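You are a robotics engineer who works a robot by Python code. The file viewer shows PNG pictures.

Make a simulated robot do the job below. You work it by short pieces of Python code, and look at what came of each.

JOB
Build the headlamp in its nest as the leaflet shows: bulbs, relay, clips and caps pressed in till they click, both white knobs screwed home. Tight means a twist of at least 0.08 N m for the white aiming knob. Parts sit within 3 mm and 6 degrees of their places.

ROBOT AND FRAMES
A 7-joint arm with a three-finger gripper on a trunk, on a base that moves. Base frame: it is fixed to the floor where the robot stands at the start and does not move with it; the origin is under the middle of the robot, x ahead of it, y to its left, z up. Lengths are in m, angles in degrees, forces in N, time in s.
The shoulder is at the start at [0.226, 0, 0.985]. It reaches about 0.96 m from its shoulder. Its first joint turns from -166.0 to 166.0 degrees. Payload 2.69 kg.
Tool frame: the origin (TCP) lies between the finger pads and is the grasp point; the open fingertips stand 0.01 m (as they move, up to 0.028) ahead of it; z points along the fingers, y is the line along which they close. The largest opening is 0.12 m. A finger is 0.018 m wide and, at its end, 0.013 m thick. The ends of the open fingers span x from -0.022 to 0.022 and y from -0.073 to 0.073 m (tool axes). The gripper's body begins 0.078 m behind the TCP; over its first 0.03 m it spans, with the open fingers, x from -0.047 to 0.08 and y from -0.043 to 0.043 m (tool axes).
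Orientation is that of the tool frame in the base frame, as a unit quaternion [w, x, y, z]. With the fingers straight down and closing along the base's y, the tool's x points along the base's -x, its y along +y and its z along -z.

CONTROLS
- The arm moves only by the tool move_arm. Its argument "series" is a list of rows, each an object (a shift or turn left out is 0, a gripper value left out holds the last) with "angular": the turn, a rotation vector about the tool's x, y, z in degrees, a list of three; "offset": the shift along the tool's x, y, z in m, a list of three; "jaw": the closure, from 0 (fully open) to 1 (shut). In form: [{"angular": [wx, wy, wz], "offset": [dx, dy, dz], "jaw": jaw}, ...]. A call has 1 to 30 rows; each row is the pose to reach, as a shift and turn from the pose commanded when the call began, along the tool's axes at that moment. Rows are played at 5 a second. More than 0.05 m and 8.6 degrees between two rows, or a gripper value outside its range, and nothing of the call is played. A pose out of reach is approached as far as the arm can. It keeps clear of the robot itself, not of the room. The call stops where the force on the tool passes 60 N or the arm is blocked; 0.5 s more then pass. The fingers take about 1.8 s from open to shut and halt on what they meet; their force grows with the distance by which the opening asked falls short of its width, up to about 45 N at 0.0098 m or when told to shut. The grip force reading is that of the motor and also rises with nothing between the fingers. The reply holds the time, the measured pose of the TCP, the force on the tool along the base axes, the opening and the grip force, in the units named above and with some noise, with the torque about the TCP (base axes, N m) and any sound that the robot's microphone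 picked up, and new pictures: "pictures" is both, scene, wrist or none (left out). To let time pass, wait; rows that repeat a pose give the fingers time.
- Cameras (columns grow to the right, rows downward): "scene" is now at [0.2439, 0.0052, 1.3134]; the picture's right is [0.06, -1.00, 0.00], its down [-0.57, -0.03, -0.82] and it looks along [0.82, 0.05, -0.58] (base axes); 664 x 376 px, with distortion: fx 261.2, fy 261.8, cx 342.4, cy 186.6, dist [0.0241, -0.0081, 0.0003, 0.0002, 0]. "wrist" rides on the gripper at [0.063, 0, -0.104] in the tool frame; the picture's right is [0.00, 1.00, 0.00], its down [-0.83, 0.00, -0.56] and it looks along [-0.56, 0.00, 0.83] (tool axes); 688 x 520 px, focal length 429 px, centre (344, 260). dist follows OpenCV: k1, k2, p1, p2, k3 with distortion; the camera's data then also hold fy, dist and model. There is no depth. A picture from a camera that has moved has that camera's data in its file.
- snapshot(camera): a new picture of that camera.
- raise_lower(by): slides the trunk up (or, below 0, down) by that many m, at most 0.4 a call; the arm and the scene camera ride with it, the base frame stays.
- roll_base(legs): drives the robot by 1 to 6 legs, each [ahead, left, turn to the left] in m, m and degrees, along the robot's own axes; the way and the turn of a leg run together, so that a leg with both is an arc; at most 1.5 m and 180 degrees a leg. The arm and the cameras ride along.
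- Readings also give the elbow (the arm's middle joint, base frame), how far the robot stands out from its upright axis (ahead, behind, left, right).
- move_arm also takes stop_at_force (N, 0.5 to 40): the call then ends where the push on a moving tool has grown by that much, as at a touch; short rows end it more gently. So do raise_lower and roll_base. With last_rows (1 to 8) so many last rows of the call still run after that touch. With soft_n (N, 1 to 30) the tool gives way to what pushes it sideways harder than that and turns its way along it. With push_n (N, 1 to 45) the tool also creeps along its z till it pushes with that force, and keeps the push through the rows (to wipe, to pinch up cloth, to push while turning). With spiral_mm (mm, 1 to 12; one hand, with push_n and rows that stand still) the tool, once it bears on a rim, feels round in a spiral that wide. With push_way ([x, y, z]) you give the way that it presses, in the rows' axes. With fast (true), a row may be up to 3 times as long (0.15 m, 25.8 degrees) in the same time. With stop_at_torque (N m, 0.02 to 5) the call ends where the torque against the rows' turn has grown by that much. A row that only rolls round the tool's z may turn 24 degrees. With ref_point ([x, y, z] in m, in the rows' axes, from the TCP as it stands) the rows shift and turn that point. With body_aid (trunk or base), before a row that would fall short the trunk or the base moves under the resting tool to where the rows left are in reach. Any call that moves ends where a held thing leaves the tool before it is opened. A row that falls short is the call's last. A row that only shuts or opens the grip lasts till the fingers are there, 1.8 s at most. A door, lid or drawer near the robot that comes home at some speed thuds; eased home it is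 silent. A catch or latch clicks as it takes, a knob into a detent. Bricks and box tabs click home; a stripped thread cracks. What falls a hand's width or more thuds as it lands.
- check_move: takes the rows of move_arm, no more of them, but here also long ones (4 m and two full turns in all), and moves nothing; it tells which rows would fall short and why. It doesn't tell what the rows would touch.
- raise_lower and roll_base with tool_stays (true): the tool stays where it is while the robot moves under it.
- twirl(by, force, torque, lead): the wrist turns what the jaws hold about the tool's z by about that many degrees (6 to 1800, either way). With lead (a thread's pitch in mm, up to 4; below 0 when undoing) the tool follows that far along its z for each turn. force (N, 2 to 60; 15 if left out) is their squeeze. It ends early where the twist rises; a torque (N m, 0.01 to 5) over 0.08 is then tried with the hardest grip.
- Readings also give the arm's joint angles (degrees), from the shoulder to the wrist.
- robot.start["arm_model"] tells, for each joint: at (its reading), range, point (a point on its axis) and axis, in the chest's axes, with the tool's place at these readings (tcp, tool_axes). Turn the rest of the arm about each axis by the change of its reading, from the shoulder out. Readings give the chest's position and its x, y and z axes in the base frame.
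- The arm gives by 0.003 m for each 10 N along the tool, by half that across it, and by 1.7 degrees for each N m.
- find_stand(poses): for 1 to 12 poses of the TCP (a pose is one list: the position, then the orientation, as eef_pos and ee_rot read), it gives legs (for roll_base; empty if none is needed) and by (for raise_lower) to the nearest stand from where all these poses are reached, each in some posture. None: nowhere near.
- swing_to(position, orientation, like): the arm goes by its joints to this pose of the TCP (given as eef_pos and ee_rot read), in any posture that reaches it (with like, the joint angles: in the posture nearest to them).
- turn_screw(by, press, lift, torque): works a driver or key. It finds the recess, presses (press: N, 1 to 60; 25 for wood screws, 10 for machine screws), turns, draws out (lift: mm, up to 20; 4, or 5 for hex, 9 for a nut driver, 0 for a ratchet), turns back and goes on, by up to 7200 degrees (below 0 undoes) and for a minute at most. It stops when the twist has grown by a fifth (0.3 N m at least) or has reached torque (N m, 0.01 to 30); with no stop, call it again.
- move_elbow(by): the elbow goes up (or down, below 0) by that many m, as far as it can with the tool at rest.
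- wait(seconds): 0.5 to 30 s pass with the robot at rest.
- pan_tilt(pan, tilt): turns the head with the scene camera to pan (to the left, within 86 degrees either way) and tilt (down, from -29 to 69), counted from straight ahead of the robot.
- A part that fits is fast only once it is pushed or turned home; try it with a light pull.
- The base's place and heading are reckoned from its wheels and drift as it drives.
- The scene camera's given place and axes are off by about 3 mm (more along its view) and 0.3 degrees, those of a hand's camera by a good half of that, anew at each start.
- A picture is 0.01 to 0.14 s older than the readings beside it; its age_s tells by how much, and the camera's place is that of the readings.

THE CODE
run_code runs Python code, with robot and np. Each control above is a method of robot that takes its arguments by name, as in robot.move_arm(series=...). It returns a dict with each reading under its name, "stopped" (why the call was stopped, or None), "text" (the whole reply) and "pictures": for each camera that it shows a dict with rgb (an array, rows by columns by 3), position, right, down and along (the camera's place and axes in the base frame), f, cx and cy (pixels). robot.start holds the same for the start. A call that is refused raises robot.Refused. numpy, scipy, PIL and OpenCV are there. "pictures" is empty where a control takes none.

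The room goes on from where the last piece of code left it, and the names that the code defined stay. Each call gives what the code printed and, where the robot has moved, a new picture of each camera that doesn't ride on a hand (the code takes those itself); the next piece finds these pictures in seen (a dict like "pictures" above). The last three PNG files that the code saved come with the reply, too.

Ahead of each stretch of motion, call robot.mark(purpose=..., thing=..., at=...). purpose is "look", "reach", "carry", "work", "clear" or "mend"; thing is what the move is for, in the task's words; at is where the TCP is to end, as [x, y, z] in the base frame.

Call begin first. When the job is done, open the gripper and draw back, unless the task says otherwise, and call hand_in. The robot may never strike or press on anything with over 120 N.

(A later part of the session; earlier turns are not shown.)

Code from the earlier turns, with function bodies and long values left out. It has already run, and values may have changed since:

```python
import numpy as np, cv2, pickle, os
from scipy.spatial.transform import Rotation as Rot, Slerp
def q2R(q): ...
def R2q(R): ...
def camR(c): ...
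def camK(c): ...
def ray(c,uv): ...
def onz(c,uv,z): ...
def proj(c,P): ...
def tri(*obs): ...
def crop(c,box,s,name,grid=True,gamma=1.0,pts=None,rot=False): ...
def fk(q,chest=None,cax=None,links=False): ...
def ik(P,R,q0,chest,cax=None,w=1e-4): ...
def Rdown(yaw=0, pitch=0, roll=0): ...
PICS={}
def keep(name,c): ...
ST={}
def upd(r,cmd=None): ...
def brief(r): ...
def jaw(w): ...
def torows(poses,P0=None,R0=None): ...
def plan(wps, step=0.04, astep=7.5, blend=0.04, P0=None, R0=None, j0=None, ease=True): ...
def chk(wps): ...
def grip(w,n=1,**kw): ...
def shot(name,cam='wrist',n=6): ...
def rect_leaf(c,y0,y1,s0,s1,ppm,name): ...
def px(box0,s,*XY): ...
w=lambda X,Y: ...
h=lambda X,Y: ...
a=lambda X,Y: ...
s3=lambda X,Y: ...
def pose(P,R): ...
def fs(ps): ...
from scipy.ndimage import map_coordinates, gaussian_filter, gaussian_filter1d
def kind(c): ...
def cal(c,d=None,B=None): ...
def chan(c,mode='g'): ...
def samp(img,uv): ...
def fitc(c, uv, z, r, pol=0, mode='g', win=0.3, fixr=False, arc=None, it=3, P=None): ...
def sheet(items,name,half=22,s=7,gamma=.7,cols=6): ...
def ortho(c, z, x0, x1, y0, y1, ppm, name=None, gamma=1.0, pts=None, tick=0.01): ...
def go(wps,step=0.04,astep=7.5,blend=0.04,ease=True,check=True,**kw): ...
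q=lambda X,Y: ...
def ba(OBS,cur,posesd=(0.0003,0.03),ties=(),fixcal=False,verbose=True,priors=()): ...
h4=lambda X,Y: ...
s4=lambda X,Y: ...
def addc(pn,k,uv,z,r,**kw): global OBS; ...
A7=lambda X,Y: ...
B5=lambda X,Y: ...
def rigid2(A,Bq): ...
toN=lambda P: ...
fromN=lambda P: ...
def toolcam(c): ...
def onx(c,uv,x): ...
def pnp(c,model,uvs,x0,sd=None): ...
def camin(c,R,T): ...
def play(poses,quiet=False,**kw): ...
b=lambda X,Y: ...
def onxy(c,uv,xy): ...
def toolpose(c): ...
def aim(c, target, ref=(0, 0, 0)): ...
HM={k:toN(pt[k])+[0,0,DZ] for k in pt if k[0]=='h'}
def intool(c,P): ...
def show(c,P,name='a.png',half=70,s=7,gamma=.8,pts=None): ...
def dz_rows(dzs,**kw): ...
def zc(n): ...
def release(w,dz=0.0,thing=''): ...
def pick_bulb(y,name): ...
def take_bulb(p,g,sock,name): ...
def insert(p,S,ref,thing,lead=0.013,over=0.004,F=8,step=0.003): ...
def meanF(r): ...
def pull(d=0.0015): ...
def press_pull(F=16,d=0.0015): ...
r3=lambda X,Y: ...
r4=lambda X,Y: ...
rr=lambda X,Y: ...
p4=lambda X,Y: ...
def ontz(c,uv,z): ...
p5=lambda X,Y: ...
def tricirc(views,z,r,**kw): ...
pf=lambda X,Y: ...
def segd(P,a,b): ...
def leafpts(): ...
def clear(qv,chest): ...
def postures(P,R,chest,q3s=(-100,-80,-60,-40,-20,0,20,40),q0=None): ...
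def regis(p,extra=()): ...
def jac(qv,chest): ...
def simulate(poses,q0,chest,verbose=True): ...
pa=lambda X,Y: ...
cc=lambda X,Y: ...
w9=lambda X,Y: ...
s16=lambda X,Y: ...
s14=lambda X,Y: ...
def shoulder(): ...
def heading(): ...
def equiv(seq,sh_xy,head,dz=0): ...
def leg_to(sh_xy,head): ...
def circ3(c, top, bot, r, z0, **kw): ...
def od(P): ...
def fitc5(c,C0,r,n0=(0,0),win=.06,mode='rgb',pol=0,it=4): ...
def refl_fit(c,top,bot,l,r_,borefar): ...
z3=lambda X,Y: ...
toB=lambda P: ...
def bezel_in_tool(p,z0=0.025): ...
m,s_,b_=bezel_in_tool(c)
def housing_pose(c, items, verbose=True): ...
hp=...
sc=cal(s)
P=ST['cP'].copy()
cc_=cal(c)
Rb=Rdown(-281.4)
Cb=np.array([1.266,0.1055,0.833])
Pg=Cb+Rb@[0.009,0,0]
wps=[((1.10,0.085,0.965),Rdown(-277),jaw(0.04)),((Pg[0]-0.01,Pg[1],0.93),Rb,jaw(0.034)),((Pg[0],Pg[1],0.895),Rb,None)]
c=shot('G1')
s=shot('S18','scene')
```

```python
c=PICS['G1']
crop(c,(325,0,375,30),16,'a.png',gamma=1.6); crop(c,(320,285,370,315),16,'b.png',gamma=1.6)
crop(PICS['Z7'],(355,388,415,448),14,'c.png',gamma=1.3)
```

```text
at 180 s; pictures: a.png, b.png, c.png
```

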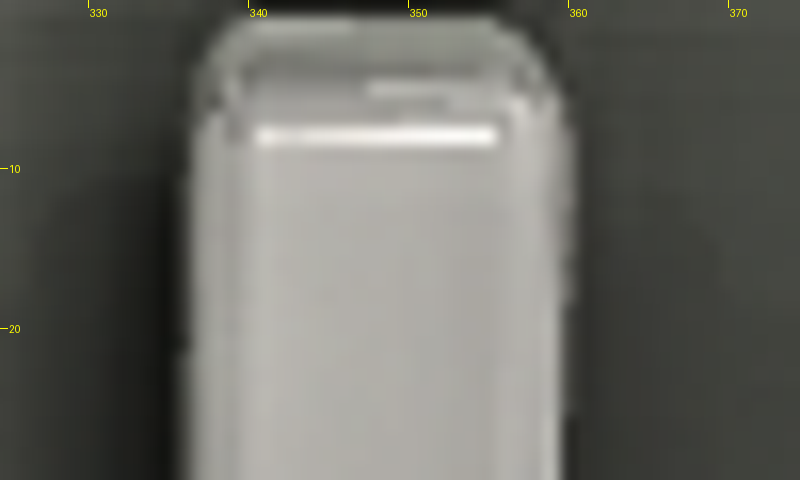

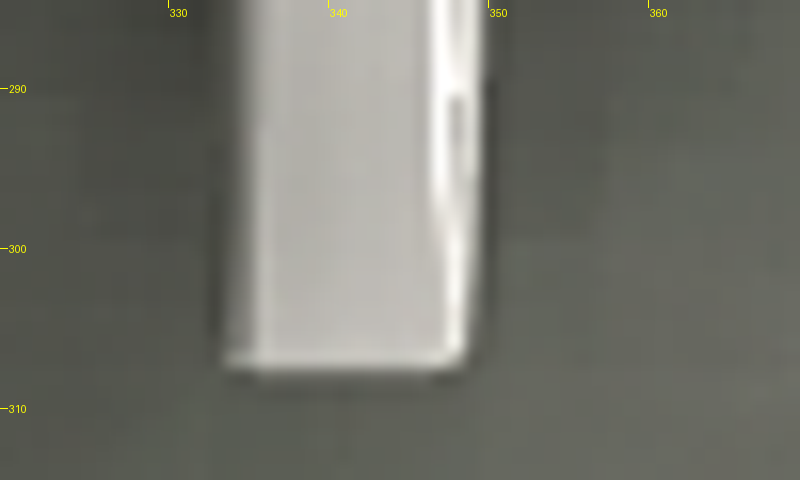

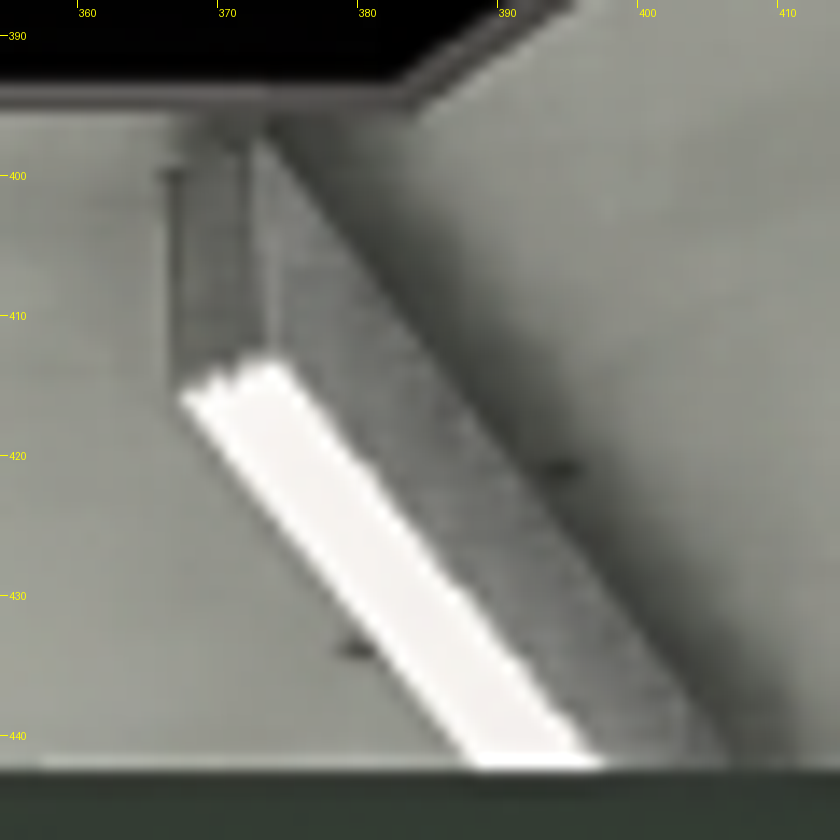

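```python
z7=cal(PICS['Z7'])
bt=onz(z7,px((355,388),14,265,130),0.818); tp=onxy(z7,px((355,388),14,278,360),bt); print(bt,tp,tp[2]-bt[2])
bt=onz(z7,px((355,388),14,172,175),0.818); tp=onxy(z7,px((355,388),14,178,398),bt); print(bt,tp,tp[2]-bt[2])
def bar_edges(c,z,v0,v1,u0,half=22):
    g=chan(c,'g'); L=[];Rr=[]
    for v in range(v0,v1,3):
        row=gaussian_filter1d(g[v-1:v+2].mean(0),0.7); d=np.gradient(row); a=int(u0(v))
        i=a-half+int(np.argmax(d[a-half:a])); j=a+int(np.argmin(d[a:a+half]))
        sub=lambda k:k+0.5*(d[k-1]-d[k+1])/(d[k-1]-2*d[k]+d[k+1])
        L.append(onz(c,(sub(i),v),z)); Rr.append(onz(c,(sub(j),v),z))
    return np.array(L),np.array(Rr)
g1=cal(PICS['G1'])
for z in(0.833,0.835,0.837):
    L,Rr=bar_edges(g1,z,20,300,lambda v:348-7*v/300); M=(L+Rr)/2
    pf_=np.polyfit(M[:,1],M[:,0],1); e1=onz(g1,(348,6),z); e2=onz(g1,(341,307.3),z)
    print(z,'w',np.median(np.linalg.norm(L-Rr,axis=1)).round(4),'dir',np.degrees(np.arctan2(1,pf_[0])).round(2),e1,e2,np.linalg.norm(e1-e2).round(4),(e1+e2)/2)
print(toolpose(g1)[0],np.degrees(np.arctan2(*(-toolpose(g1)[1][:,0])[[1,0]])),ST['cP'])
```

```text
[0.8406 0.322  0.818 ] [0.8408 0.3221 0.8355] 0.01748781357044127
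[0.8465 0.3266 0.818 ] [0.8469 0.3266 0.835 ] 0.01695426778002518
0.833 w 0.0078 dir 77.81 [1.2516 0.0434 0.833 ] [1.2791 0.1703 0.833 ] 0.1298 [1.2653 0.1068 0.833 ]
0.835 w 0.0077 dir 77.81 [1.2516 0.0433 0.835 ] [1.2788 0.1686 0.835 ] 0.1283 [1.2652 0.106  0.835 ]
0.837 w 0.0076 dir 77.81 [1.2516 0.0432 0.837 ] [1.2784 0.167  0.837 ] 0.1267 [1.265  0.1051 0.837 ]
[1.2633 0.0959 0.8941] 79.00290252607367 [1.2642 0.0967 0.895 ]
at 180 s; pictures: none, as the robot has not moved
```

```python
Rg=Rot.from_euler('z',-1.2,degrees=True).as_matrix()@ST['cR']
ctr=np.array([1.2652,0.106,0.835]); tgt=ctr+Rg@[0.009,0,0]; tgt[2]=0.8595
Pg=aim(g1,tgt); print(Pg)
robot.mark(purpose='reach',thing='light guide',at=[float(x) for x in Pg])
r=go([(Pg+[0,0,0.015],Rg,jaw(0.024)),(Pg,Rg,jaw(0.016))],step=0.015)
r=grip(0.004)
c=shot('G2')
crop(c,(0,0,688,520),2,'a.png',gamma=1)
```

```text
[1.2642 0.098  0.8604]
t 181.8 P [1.2623, 0.0975, 0.8597] ypr [77.2 -0.3  0.1] F [-0.2, 0.3, 0.0] T [0.02, 0.04, -0.03] w 0.0155 g 0.1 q [32.5, 101.1, -99.5, 57.2, -75.8, 88.3, 104.9]  
   > joints allow a turn about the tool's z of: [70.0, -270.0]
t 182.5 P [1.2623, 0.0976, 0.8597] ypr [77.2 -0.3  0.1] F [0.8, 0.6, 0.3] T [0.0, 0.01, 0.01] w 0.008 g 18.7 q [32.5, 101.1, -99.5, 57.2, -75.8, 88.3, 104.9]  
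   > mean force: [0.16, 0.04, 0.03]
   > joints allow a turn about the tool's z of: [70.0, -270.0]
at 183 s; pictures: scene, a.png
```

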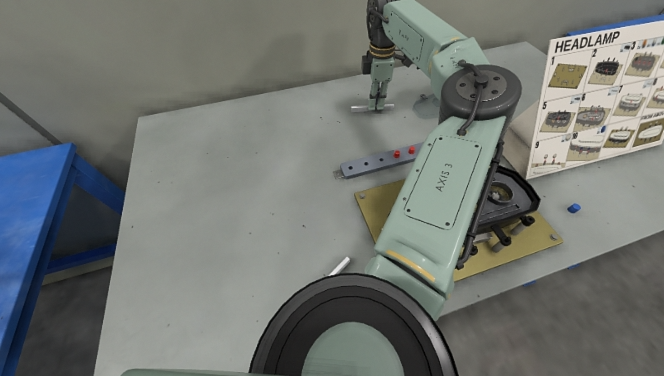

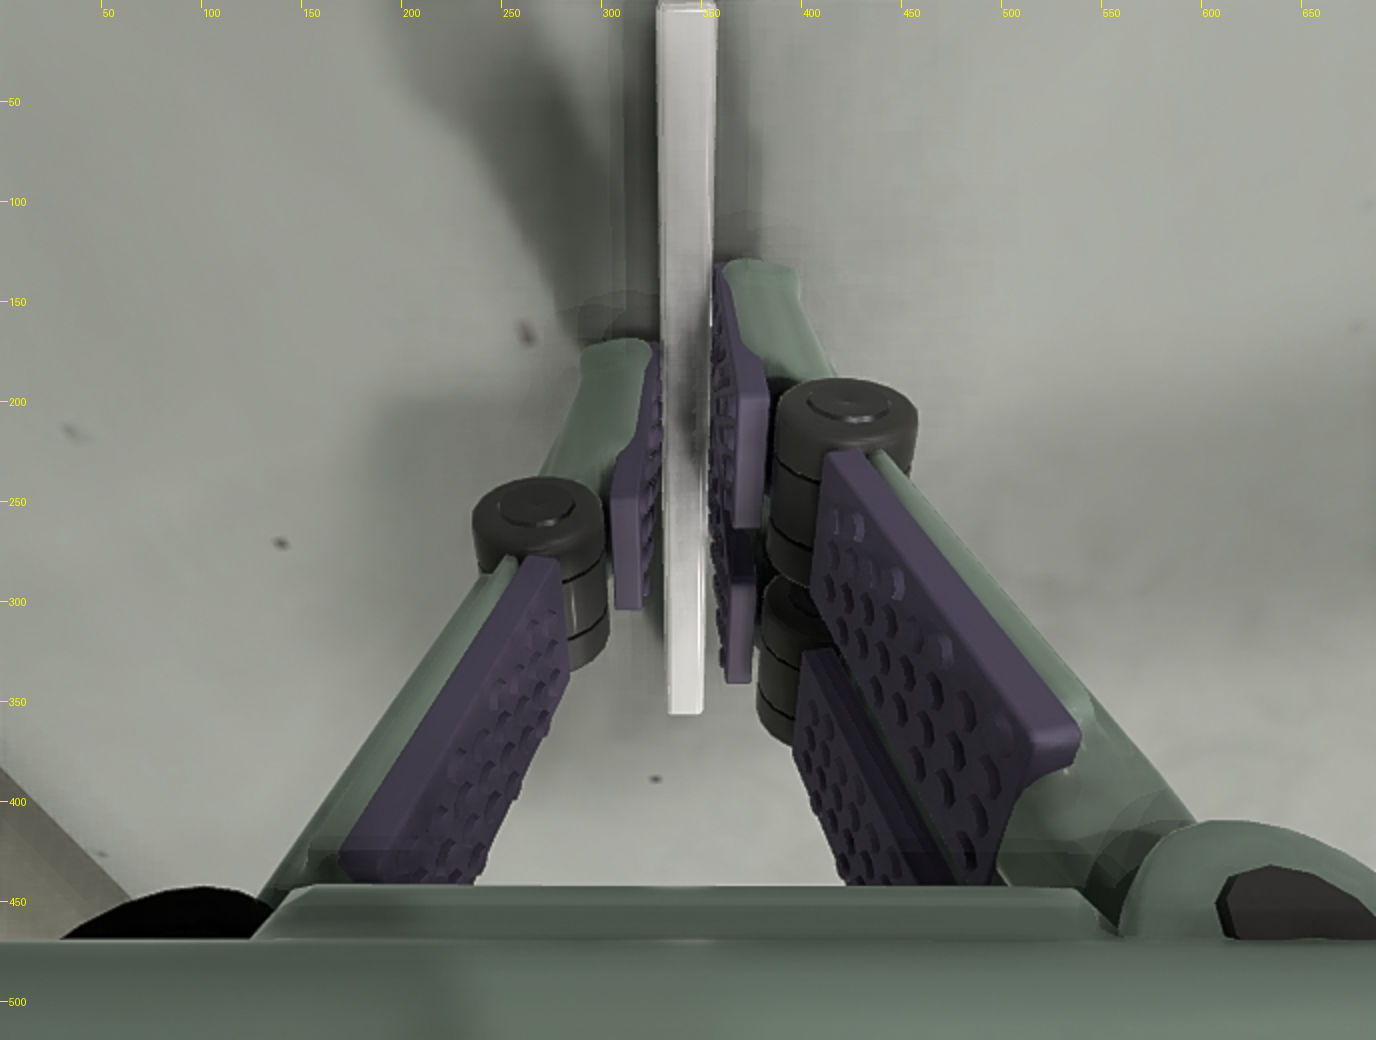

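```python
def bar_in_tool(p,z=0.0245,v0=20,v1=120):
    tc=toolcam(p); g=chan(p,'g')
    L,Rr=bar_edges(tc,z,v0,v1,lambda v:343); L2,R2=bar_edges(tc,z,315,348,lambda v:343,half=14)
    L=np.r_[L,L2];Rr=np.r_[Rr,R2]; M=(L+Rr)/2; pf_=np.polyfit(M[:,0],M[:,1],1)
    print('w',np.median(np.linalg.norm(L-Rr,axis=1)).round(4),'y0',pf_[1].round(4),'ang',np.degrees(pf_[0]).round(2)); return pf_
bar_in_tool(PICS['G2'])
tc=toolcam(PICS['G2']); print(onz(tc,(343,3.5),0.0245),onz(tc,(343,356.3),0.0245))
mz=fitc(z7,None,0.8875,0.0244,win=.06,P=[0.8635,0.064]); sz=fitc(z7,None,0.8875,0.0174,win=.08,P=[0.8632,0.138]); print(mz['C'],mz['r'],sz['C'],sz['r'])
Pg=np.array([0.8255,0.028,0.9185]); Rf=Rdown(-270)
robot.mark(purpose='carry',thing='light guide',at=[float(x) for x in Pg])
P=ST['cP'].copy()
wps=[(P+[-0.005,0,0.07],None,None),((1.08,0.07,0.965),Rdown(-276),None),((Pg[0]+0.03,Pg[1]+0.003,0.965),Rf,None),((Pg[0],Pg[1],0.94),Rf,None)]
simulate(plan(wps),ST['q'],ST['chest'])
r=go(wps)
c=shot('G3'); s=shot('S19','scene')
crop(c,(0,0,688,520),2,'a.png',gamma=.7)
crop(s,(350,100,664,330),4,'b.png',gamma=.7)
```

```text
w 0.0078 y0 0.0 ang -0.08
[0.0567 0.     0.0245] [-0.0716  0.0003  0.0245]
[0.8635 0.0639 0.8875] 0.02459162735108246 [0.8631 0.1386 0.8875] 0.017498202694280086
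end q [130. 107. -79. 115. -69.  92.  78.] elbow [0.482 0.137 1.148] min leaflet clearance 0.151 at row 9 min elbow z 1.106
t 186.0 P [0.8243, 0.029, 0.9408] ypr [89.7 -0.2 -0. ] F [-0.6, -0.5, 0.4] T [0.03, 0.01, 0.0] w 0.008 g 18.8 q [108.3, 105.6, -75.2, 121.0, -69.2, 94.1, 84.3]  
   > joints allow a turn about the tool's z of: [40.0, -260.0]
at 186 s; pictures: scene, a.png, b.png
```

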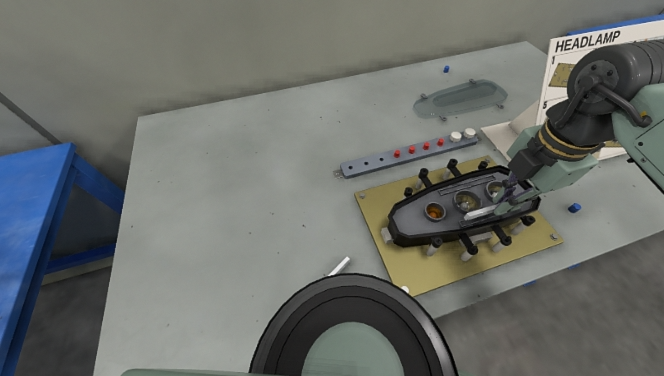

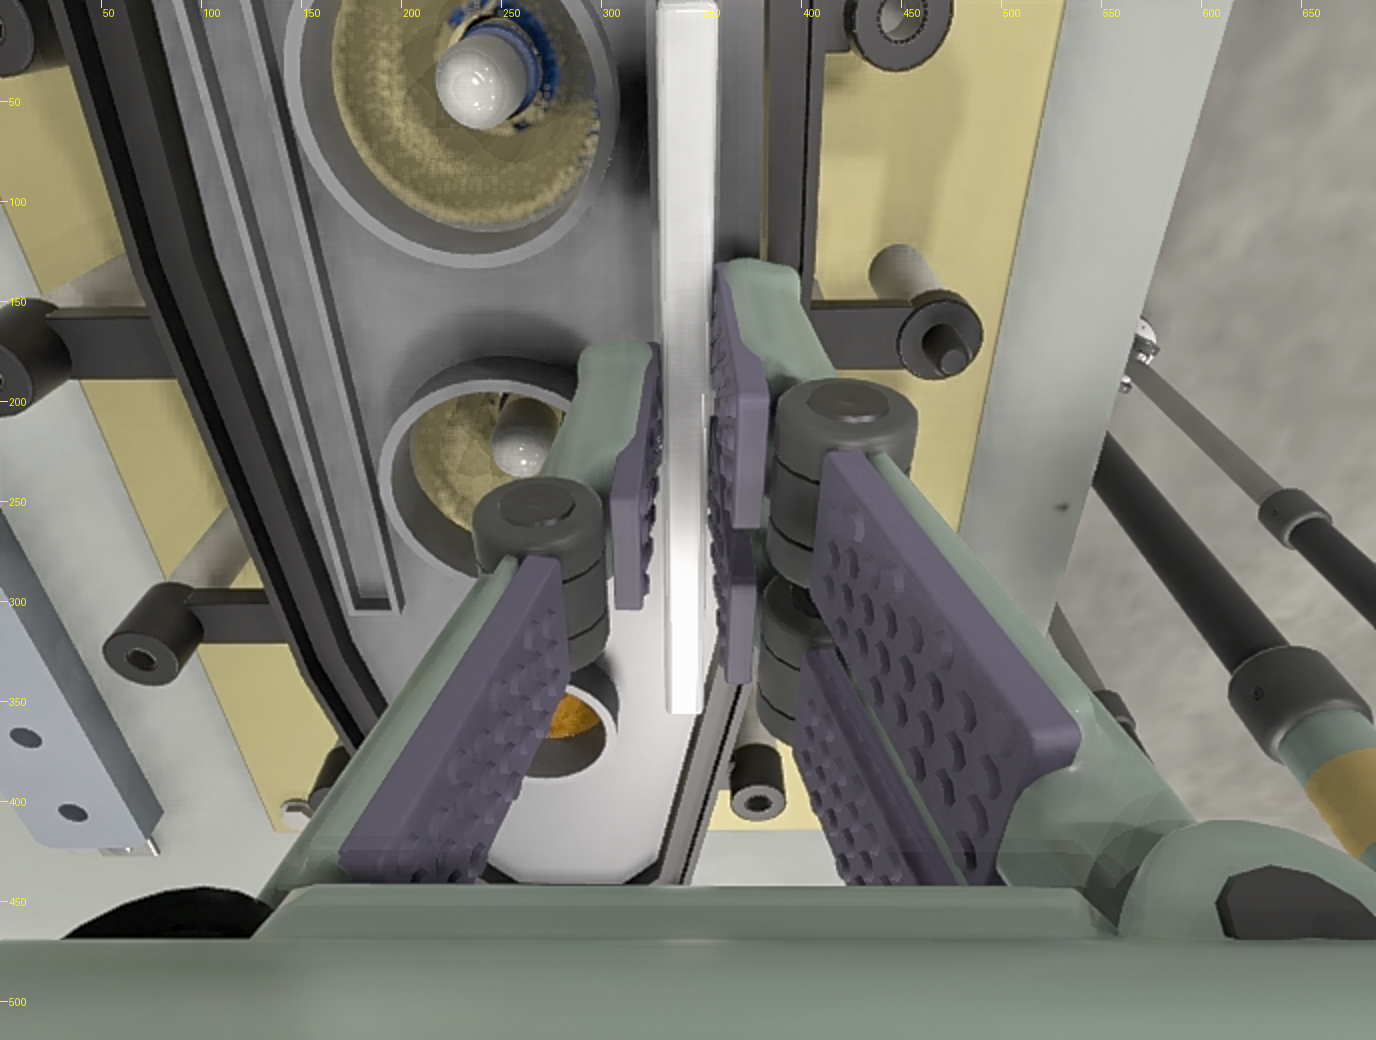

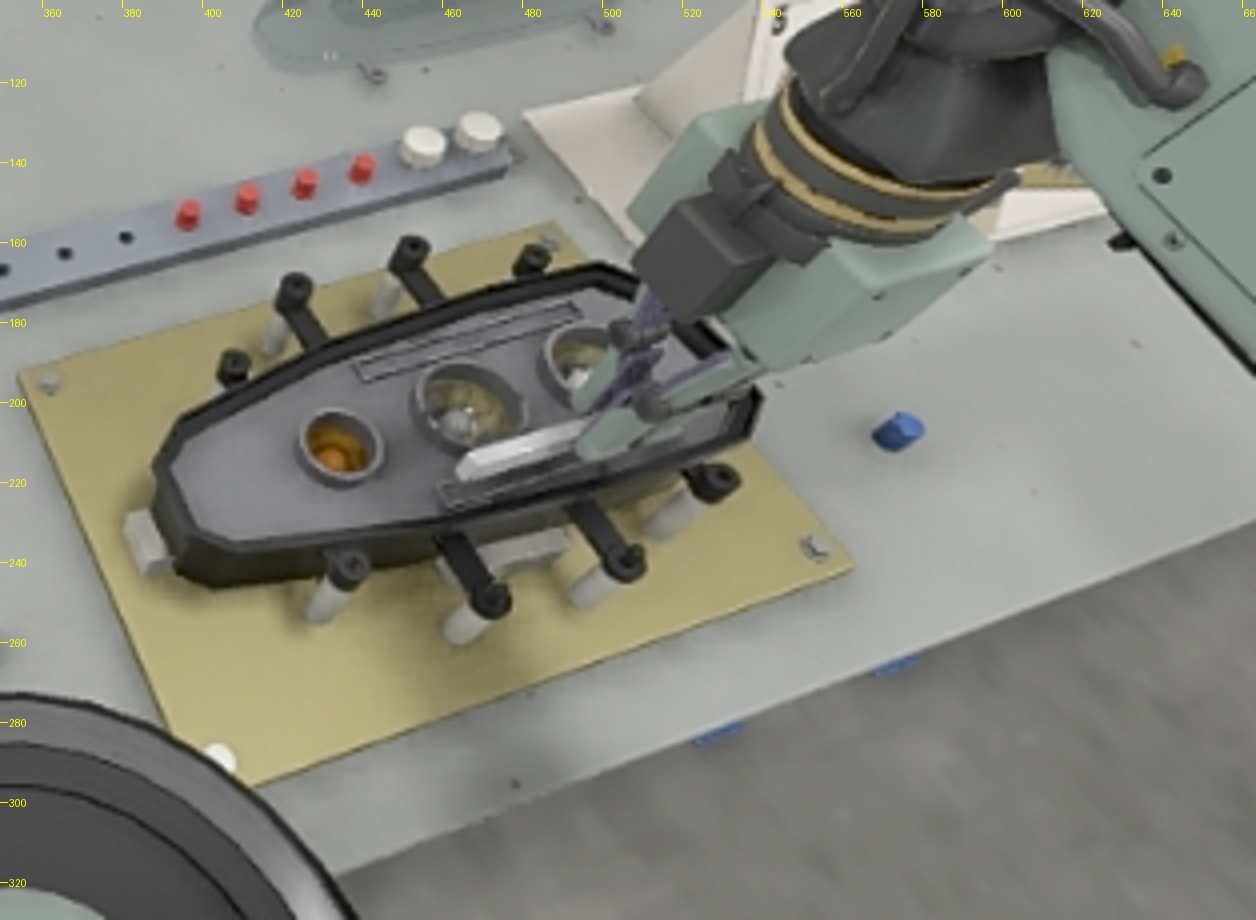

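```python
g3=cal(PICS['G3'])
bz=fitc(g3,None,0.8875,0.0244,win=.08,P=[0.8635,-0.012],arc=(-40,220)); 
mz3=fitc(g3,None,0.8875,0.0244,win=.08,P=[0.8635,0.064],arc=(-110,50),fixr=True)
sz3=fitc(g3,None,0.8875,0.0174,win=.1,P=[0.8632,0.138],arc=(90,250),fixr=True)
for f in(bz,mz3,sz3): print(f['C'],f['r'],f['res'])
Tp,Rp=toolpose(g3); print('tcp',Tp,'axis',np.degrees(np.arctan2(*(-Rp[:,0])[[1,0]])),Rp[:,2])
bar_in_tool(PICS['G3'])
tc=toolcam(PICS['G3']); e1,e2=onz(tc,(343,3.5),0.0245),onz(tc,(343,356.0),0.0245); print(Tp+Rp@e1,Tp+Rp@e2)
ortho(g3,0.8805,0.79,0.93,-0.04,0.15,7000,'a.png',gamma=.7)
def prof(c,z,xs,ys):
    # mean grey profile along xs (averaged over ys)
    X,Y=np.meshgrid(xs,ys); uv=proj(c,np.c_[X.ravel(),Y.ravel(),np.full(X.size,z)]).reshape(*X.shape,2); return samp(chan(c,'g'),uv).mean(0)
import matplotlib
```

```text
[ 0.8621 -0.0115  0.8875] 0.024521419630456023 0.08899314531074162
[0.8633 0.0625 0.8875] 0.0244 0.6759585538553923
[0.8613 0.1393 0.8875] 0.0174 0.06851960270502683
tcp [0.8225 0.0291 0.9406] axis 90.21125606191045 [-0.0015 -0.0015 -1.    ]
w 0.0079 y0 0.0003 ang -0.34
[ 0.8227 -0.0276  0.9162] [0.822  0.1005 0.916 ]
Traceback (most recent call last):
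  File "code95", line 13, in <module>
    import matplotlib
ModuleNotFoundError: No module named 'matplotlib'
at 186 s; pictures: a.png
```

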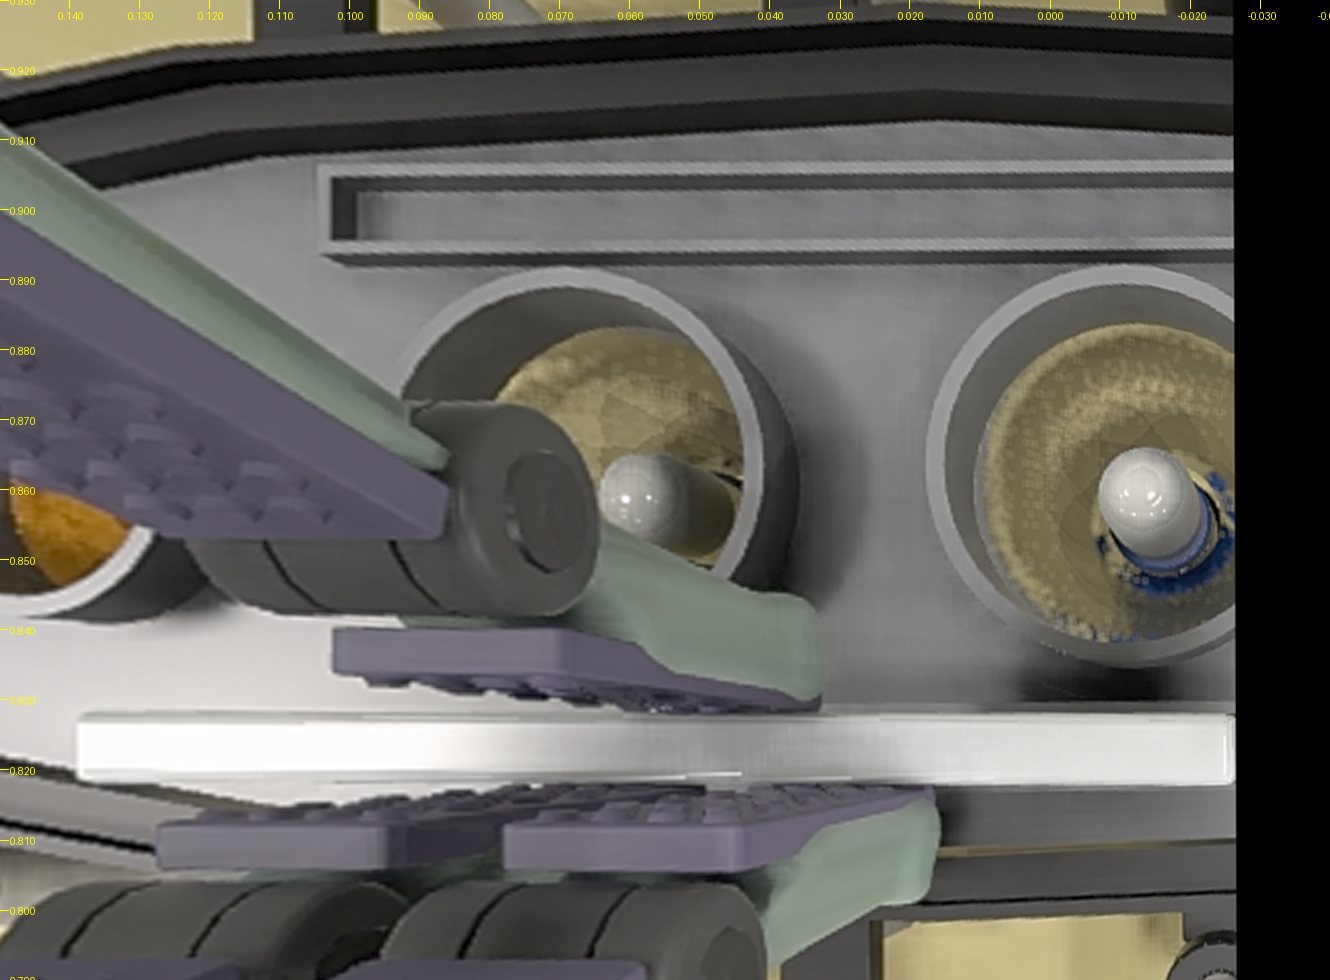

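```python
Pin=ST['cP']+[0.0008,0.0,-0.0213]
robot.mark(purpose='carry',thing='light guide',at=[float(x) for x in Pin])
ps=[(Pin+[0,0,d],ST['cR'],None) for d in [0.016,0.011,0.008,0.0055,0.0035,0.0015,0,-0.0015,-0.003]]
r=play(ps,stop_at_force=3); print(Pin,ST['cP'])
c=shot('G4'); s=shot('S20','scene')
crop(c,(0,0,688,520),2,'a.png',gamma=.7)
crop(s,(420,160,560,250),9,'b.png',gamma=.7)
g4=cal(c); bz=fitc(g4,None,0.8875,0.0244,win=.08,P=[0.8625,-0.012],arc=(-40,220)); print(bz['C'],bz['r'],toolpose(g4)[0])
ortho(g4,0.8805,0.79,0.93,-0.04,0.15,7000,'c.png',gamma=.7)
```

```text
t 187.8 P [0.8257, 0.028, 0.9239] ypr [89.7 -0.3  0.2] F [0.0, -0.4, -0.5] T [-0.04, 0.04, 0.03] w 0.008 g 19.2 q [108.0, 104.6, -77.4, 122.0, -71.1, 92.7, 84.8] STOP: stopped in row 7: the force on the tool changed by as much as was asked; the commanded pose now lies on the row's line, as far along as the tool got
   > joints allow a turn about the tool's z of: [50.0, -260.0]
   > stopped in row 7: the force on the tool changed by as much as was asked; the commanded pose now lies on the row's line, as far along as the tool got
[0.8263 0.028  0.9187] [0.8263 0.028  0.9239]
[ 0.8631 -0.0128  0.8875] 0.024369180721798448 [0.8253 0.0276 0.922 ]
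at 188 s; pictures: scene, a.png, b.png, c.png
```

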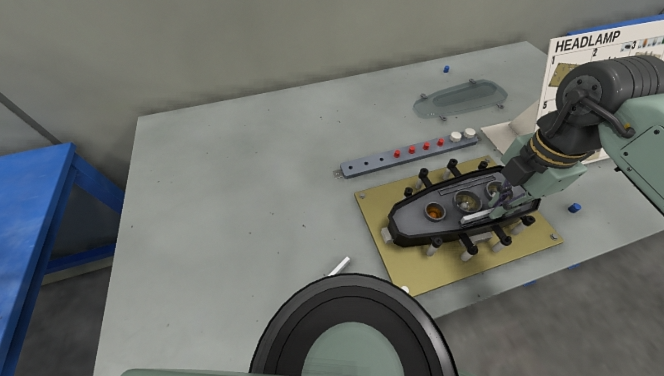

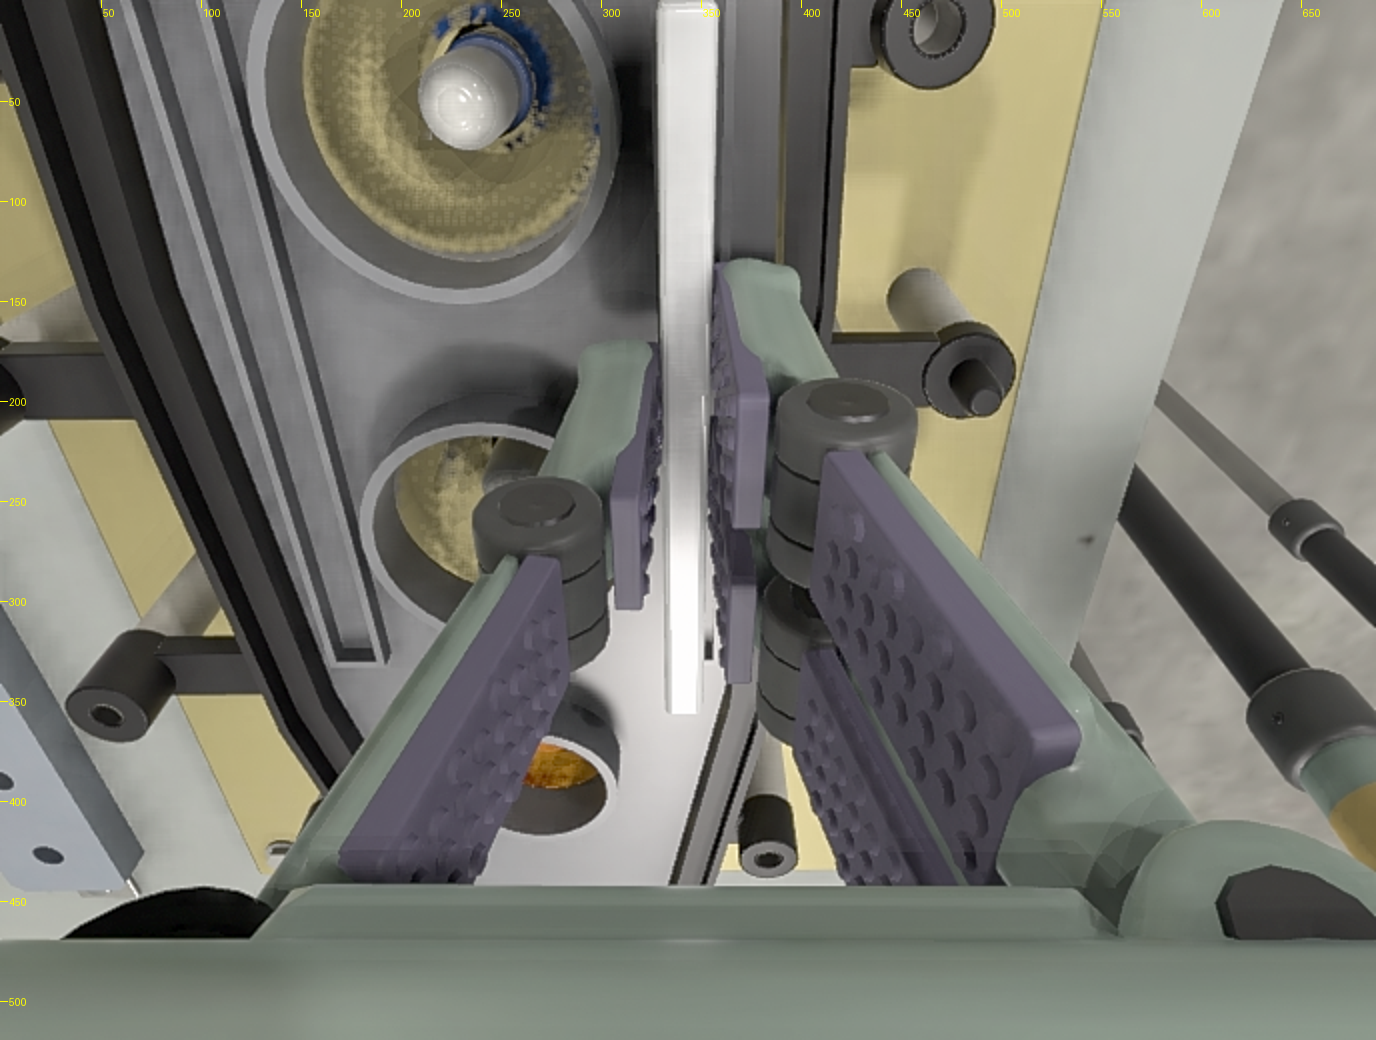

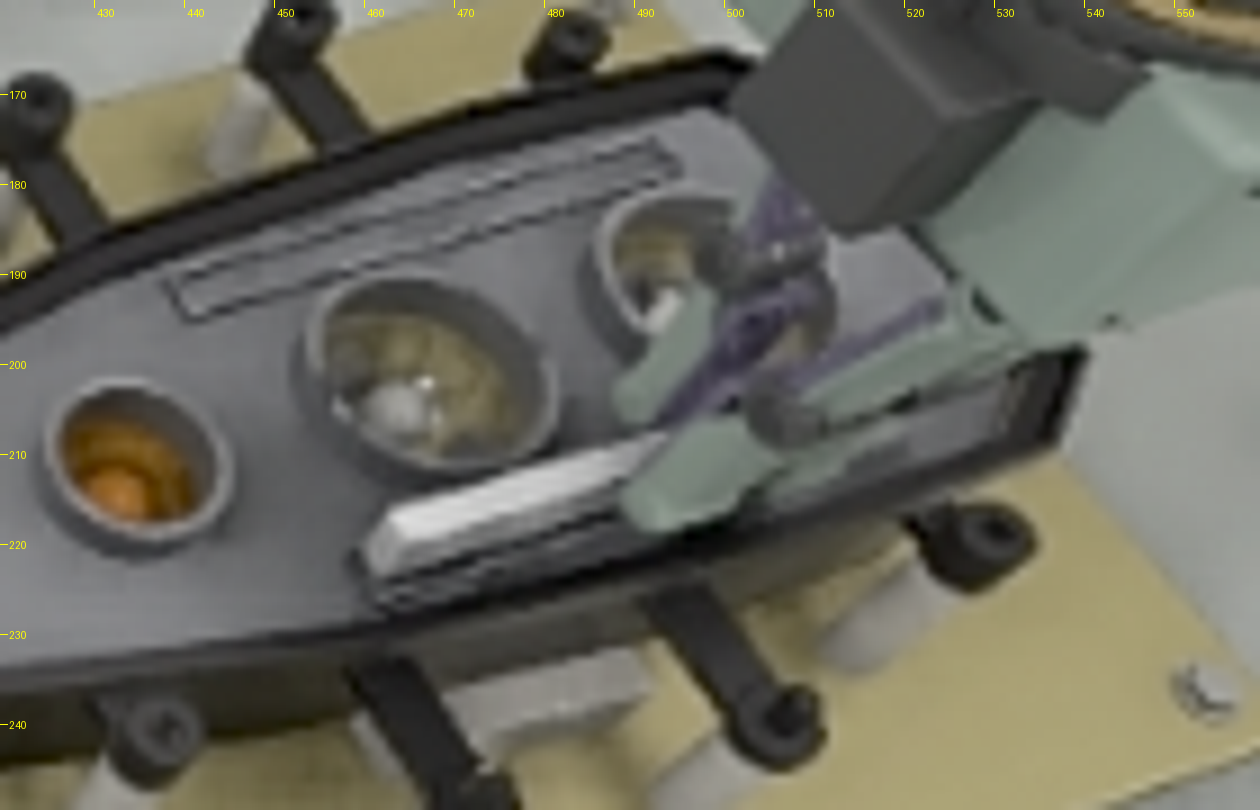

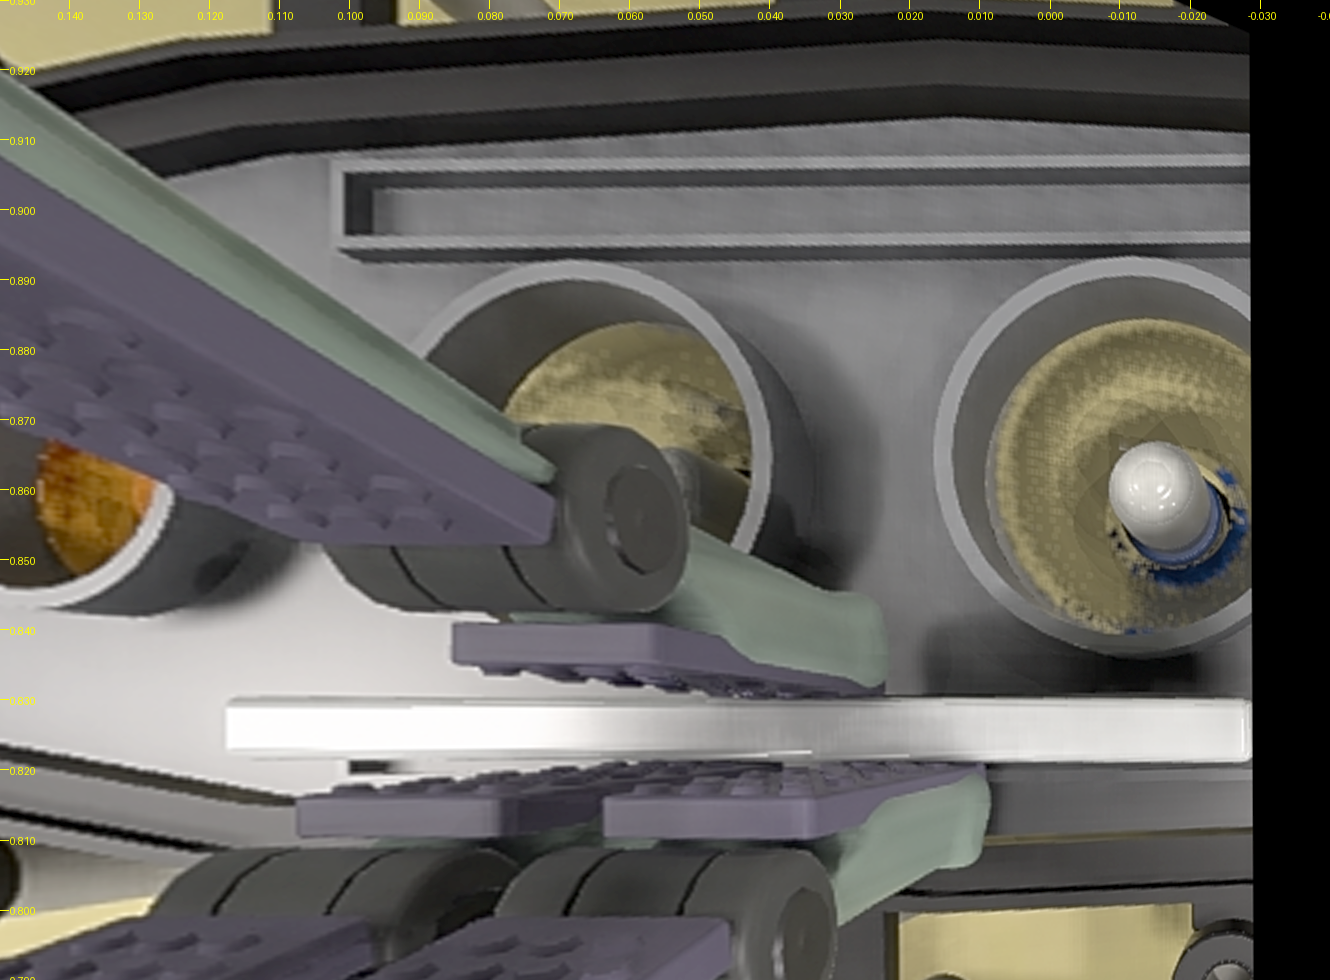

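```python
def edges(c,z,xs,ys):
    p=gaussian_filter1d(prof(c,z,xs,ys),2); d=np.gradient(p); out=[]
    for i in range(1,len(d)-1):
        if abs(d[i])>0.25*abs(d).max() and abs(d[i])>=abs(d[i-1]) and abs(d[i])>abs(d[i+1]): out.append((round(xs[i],4),round(d[i],1)))
    return out
def prof(c,z,xs,ys):
    X,Y=np.meshgrid(xs,ys); uv=proj(c,np.c_[X.ravel(),Y.ravel(),np.full(X.size,z)]).reshape(*X.shape,2); return samp(chan(c,'g'),uv).mean(0)
for y0 in(0.08,0.03,-0.02): print('far',y0,edges(g4,0.8805,np.arange(0.89,0.9105,0.0001),np.linspace(y0-.005,y0+.005,20)))
print('near end',edges(g4,0.8805,np.arange(0.817,0.824,0.0001),np.linspace(0.096,0.099,10)))
print('near -y',edges(g4,0.8805,np.arange(0.812,0.8205,0.0001),np.linspace(-0.02,0.0,20)))
Tp,Rp=toolpose(g4); pf_=bar_in_tool(PICS['G4'])
for xt in(0.0567,-0.0716): print('top',Tp+Rp@[xt,np.polyval(pf_,xt),0.0245],'bottom',Tp+Rp@[xt,np.polyval(pf_,xt),0.0415])
crop(PICS['G4'],(320,310,380,365),14,'a.png',gamma=1.3); crop(PICS['G4'],(310,0,400,60),12,'b.png',gamma=.8)
```

```text
far 0.08 [(np.float64(0.8925), np.float64(-7.8)), (np.float64(0.8946), np.float64(12.0)), (np.float64(0.8963), np.float64(-3.1)), (np.float64(0.9031), np.float64(-7.5)), (np.float64(0.9056), np.float64(10.5)), (np.float64(0.9073), np.float64(-6.3)), (np.float64(0.9095), np.float64(-7.7))]
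far 0.03 [(np.float64(0.8927), np.float64(-7.2)), (np.float64(0.895), np.float64(11.7)), (np.float64(0.8966), np.float64(-4.8)), (np.float64(0.9034), np.float64(-7.6)), (np.float64(0.9059), np.float64(11.6)), (np.float64(0.9076), np.float64(-6.1))]
far -0.02 [(np.float64(0.8931), np.float64(-8.5)), (np.float64(0.8953), np.float64(12.9)), (np.float64(0.8969), np.float64(-4.4)), (np.float64(0.9037), np.float64(-7.8)), (np.float64(0.9063), np.float64(12.3)), (np.float64(0.9079), np.float64(-7.5))]
near end [(np.float64(0.818), np.float64(15.4)), (np.float64(0.8193), np.float64(-21.3)), (np.float64(0.8215), np.float64(24.3)), (np.float64(0.8229), np.float64(6.4))]
near -y [(np.float64(0.8184), np.float64(1.0)), (np.float64(0.82), np.float64(-4.0))]
w 0.0079 y0 0.0001 ang 0.01
top [ 0.8254 -0.0292  0.8976] bottom [ 0.8254 -0.0292  0.8806]
top [0.8249 0.0991 0.8973] bottom [0.8248 0.0991 0.8803]
at 188 s; pictures: a.png, b.png
```

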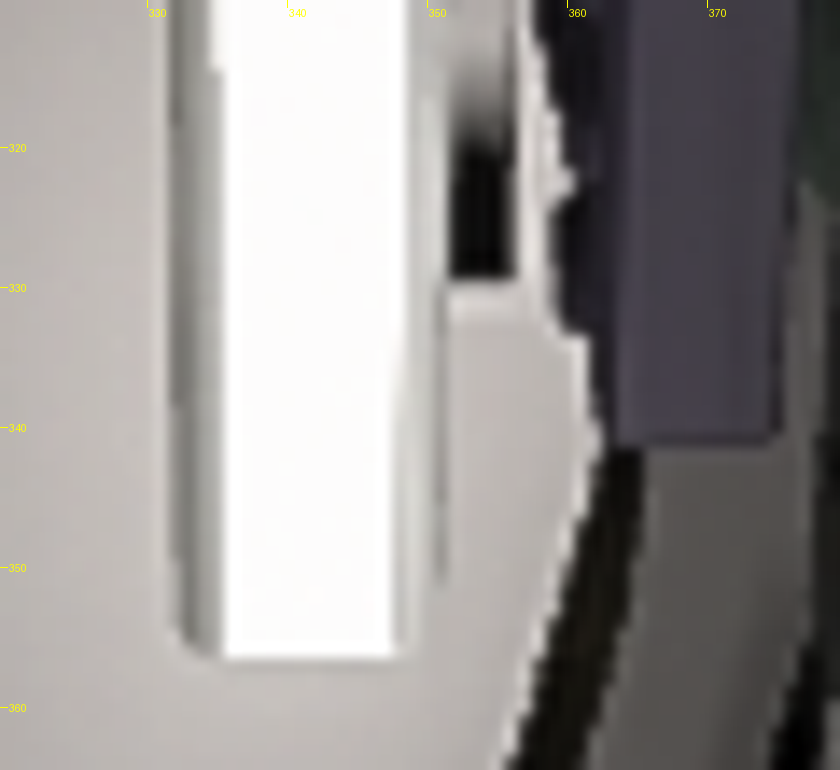

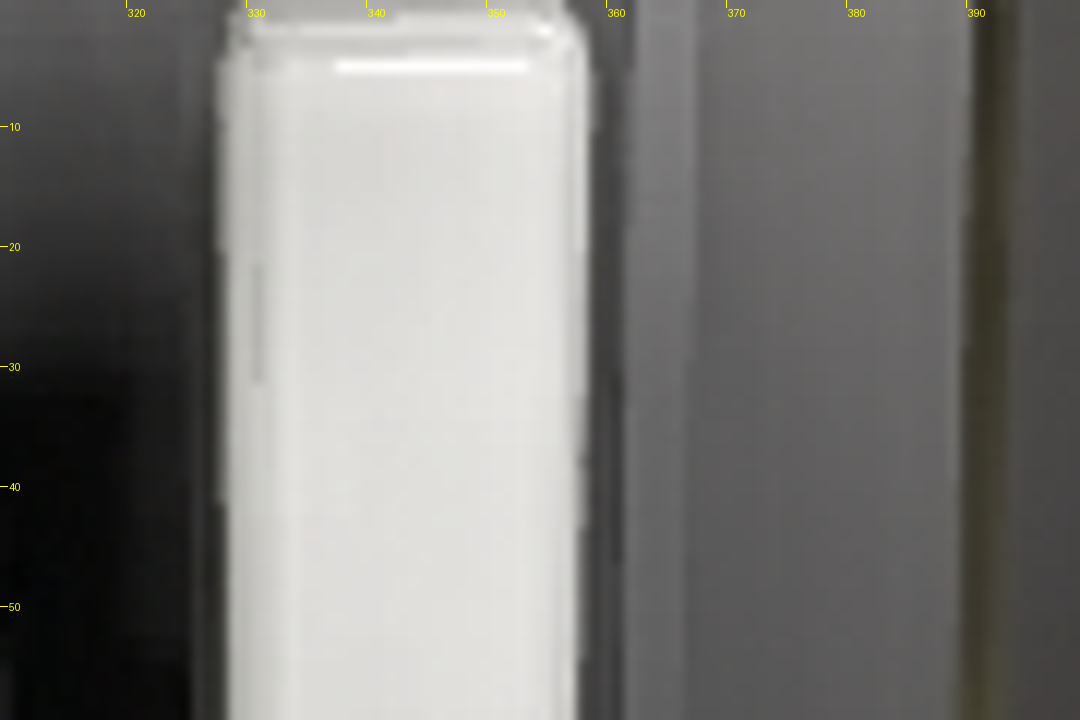

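```python
Pin=np.array([0.8263-0.0012,0.0284,0.9195]); Rin=Rot.from_euler('z',0.3,degrees=True).as_matrix()@ST['cR']
ps=[(Pin+[0,0,d],Rin,None) for d in [0.0048,0.0042,0.003,0.0015,0,-0.0015,-0.003]]
r=play(ps,stop_at_force=3); print(Pin,ST['cP'])
c=shot('G5'); s=shot('S21','scene')
crop(c,(0,0,688,520),2,'a.png',gamma=.7)
crop(s,(420,160,560,250),9,'b.png',gamma=.7)
g5=cal(c); bz=fitc(g5,None,0.8875,0.0244,win=.08,P=[0.8625,-0.012],arc=(-40,220)); print(bz['C'],bz['r'],toolpose(g5)[0])
print('ring top below TCP',(g5['position'][2]-0.8875)*0.02438/bz['r']-(g5['position'][2]-toolpose(g5)[0][2]))
```

```text
t 189.9 P [0.8245, 0.0279, 0.9187] ypr [90.3 -0.2  0.1] F [1.1, 0.2, 0.5] T [-0.02, -0.01, -0.01] w 0.008 g 18.1 q [108.4, 104.2, -77.9, 122.5, -71.7, 92.4, 84.3] STOP: stopped in row 7: the force on the tool changed by as much as was asked; the commanded pose now lies on the row's line, as far along as the tool got
   > joints allow a turn about the tool's z of: [50.0, -260.0]
   > stopped in row 7: the force on the tool changed by as much as was asked; the commanded pose now lies on the row's line, as far along as the tool got
[0.8251 0.0284 0.9195] [0.8251 0.0284 0.9187]
[ 0.8631 -0.013   0.8875] 0.02454061469283639 [0.8229 0.0274 0.9182]
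ring top below TCP 0.029774175337265202
at 190 s; pictures: scene, a.png, b.png
```

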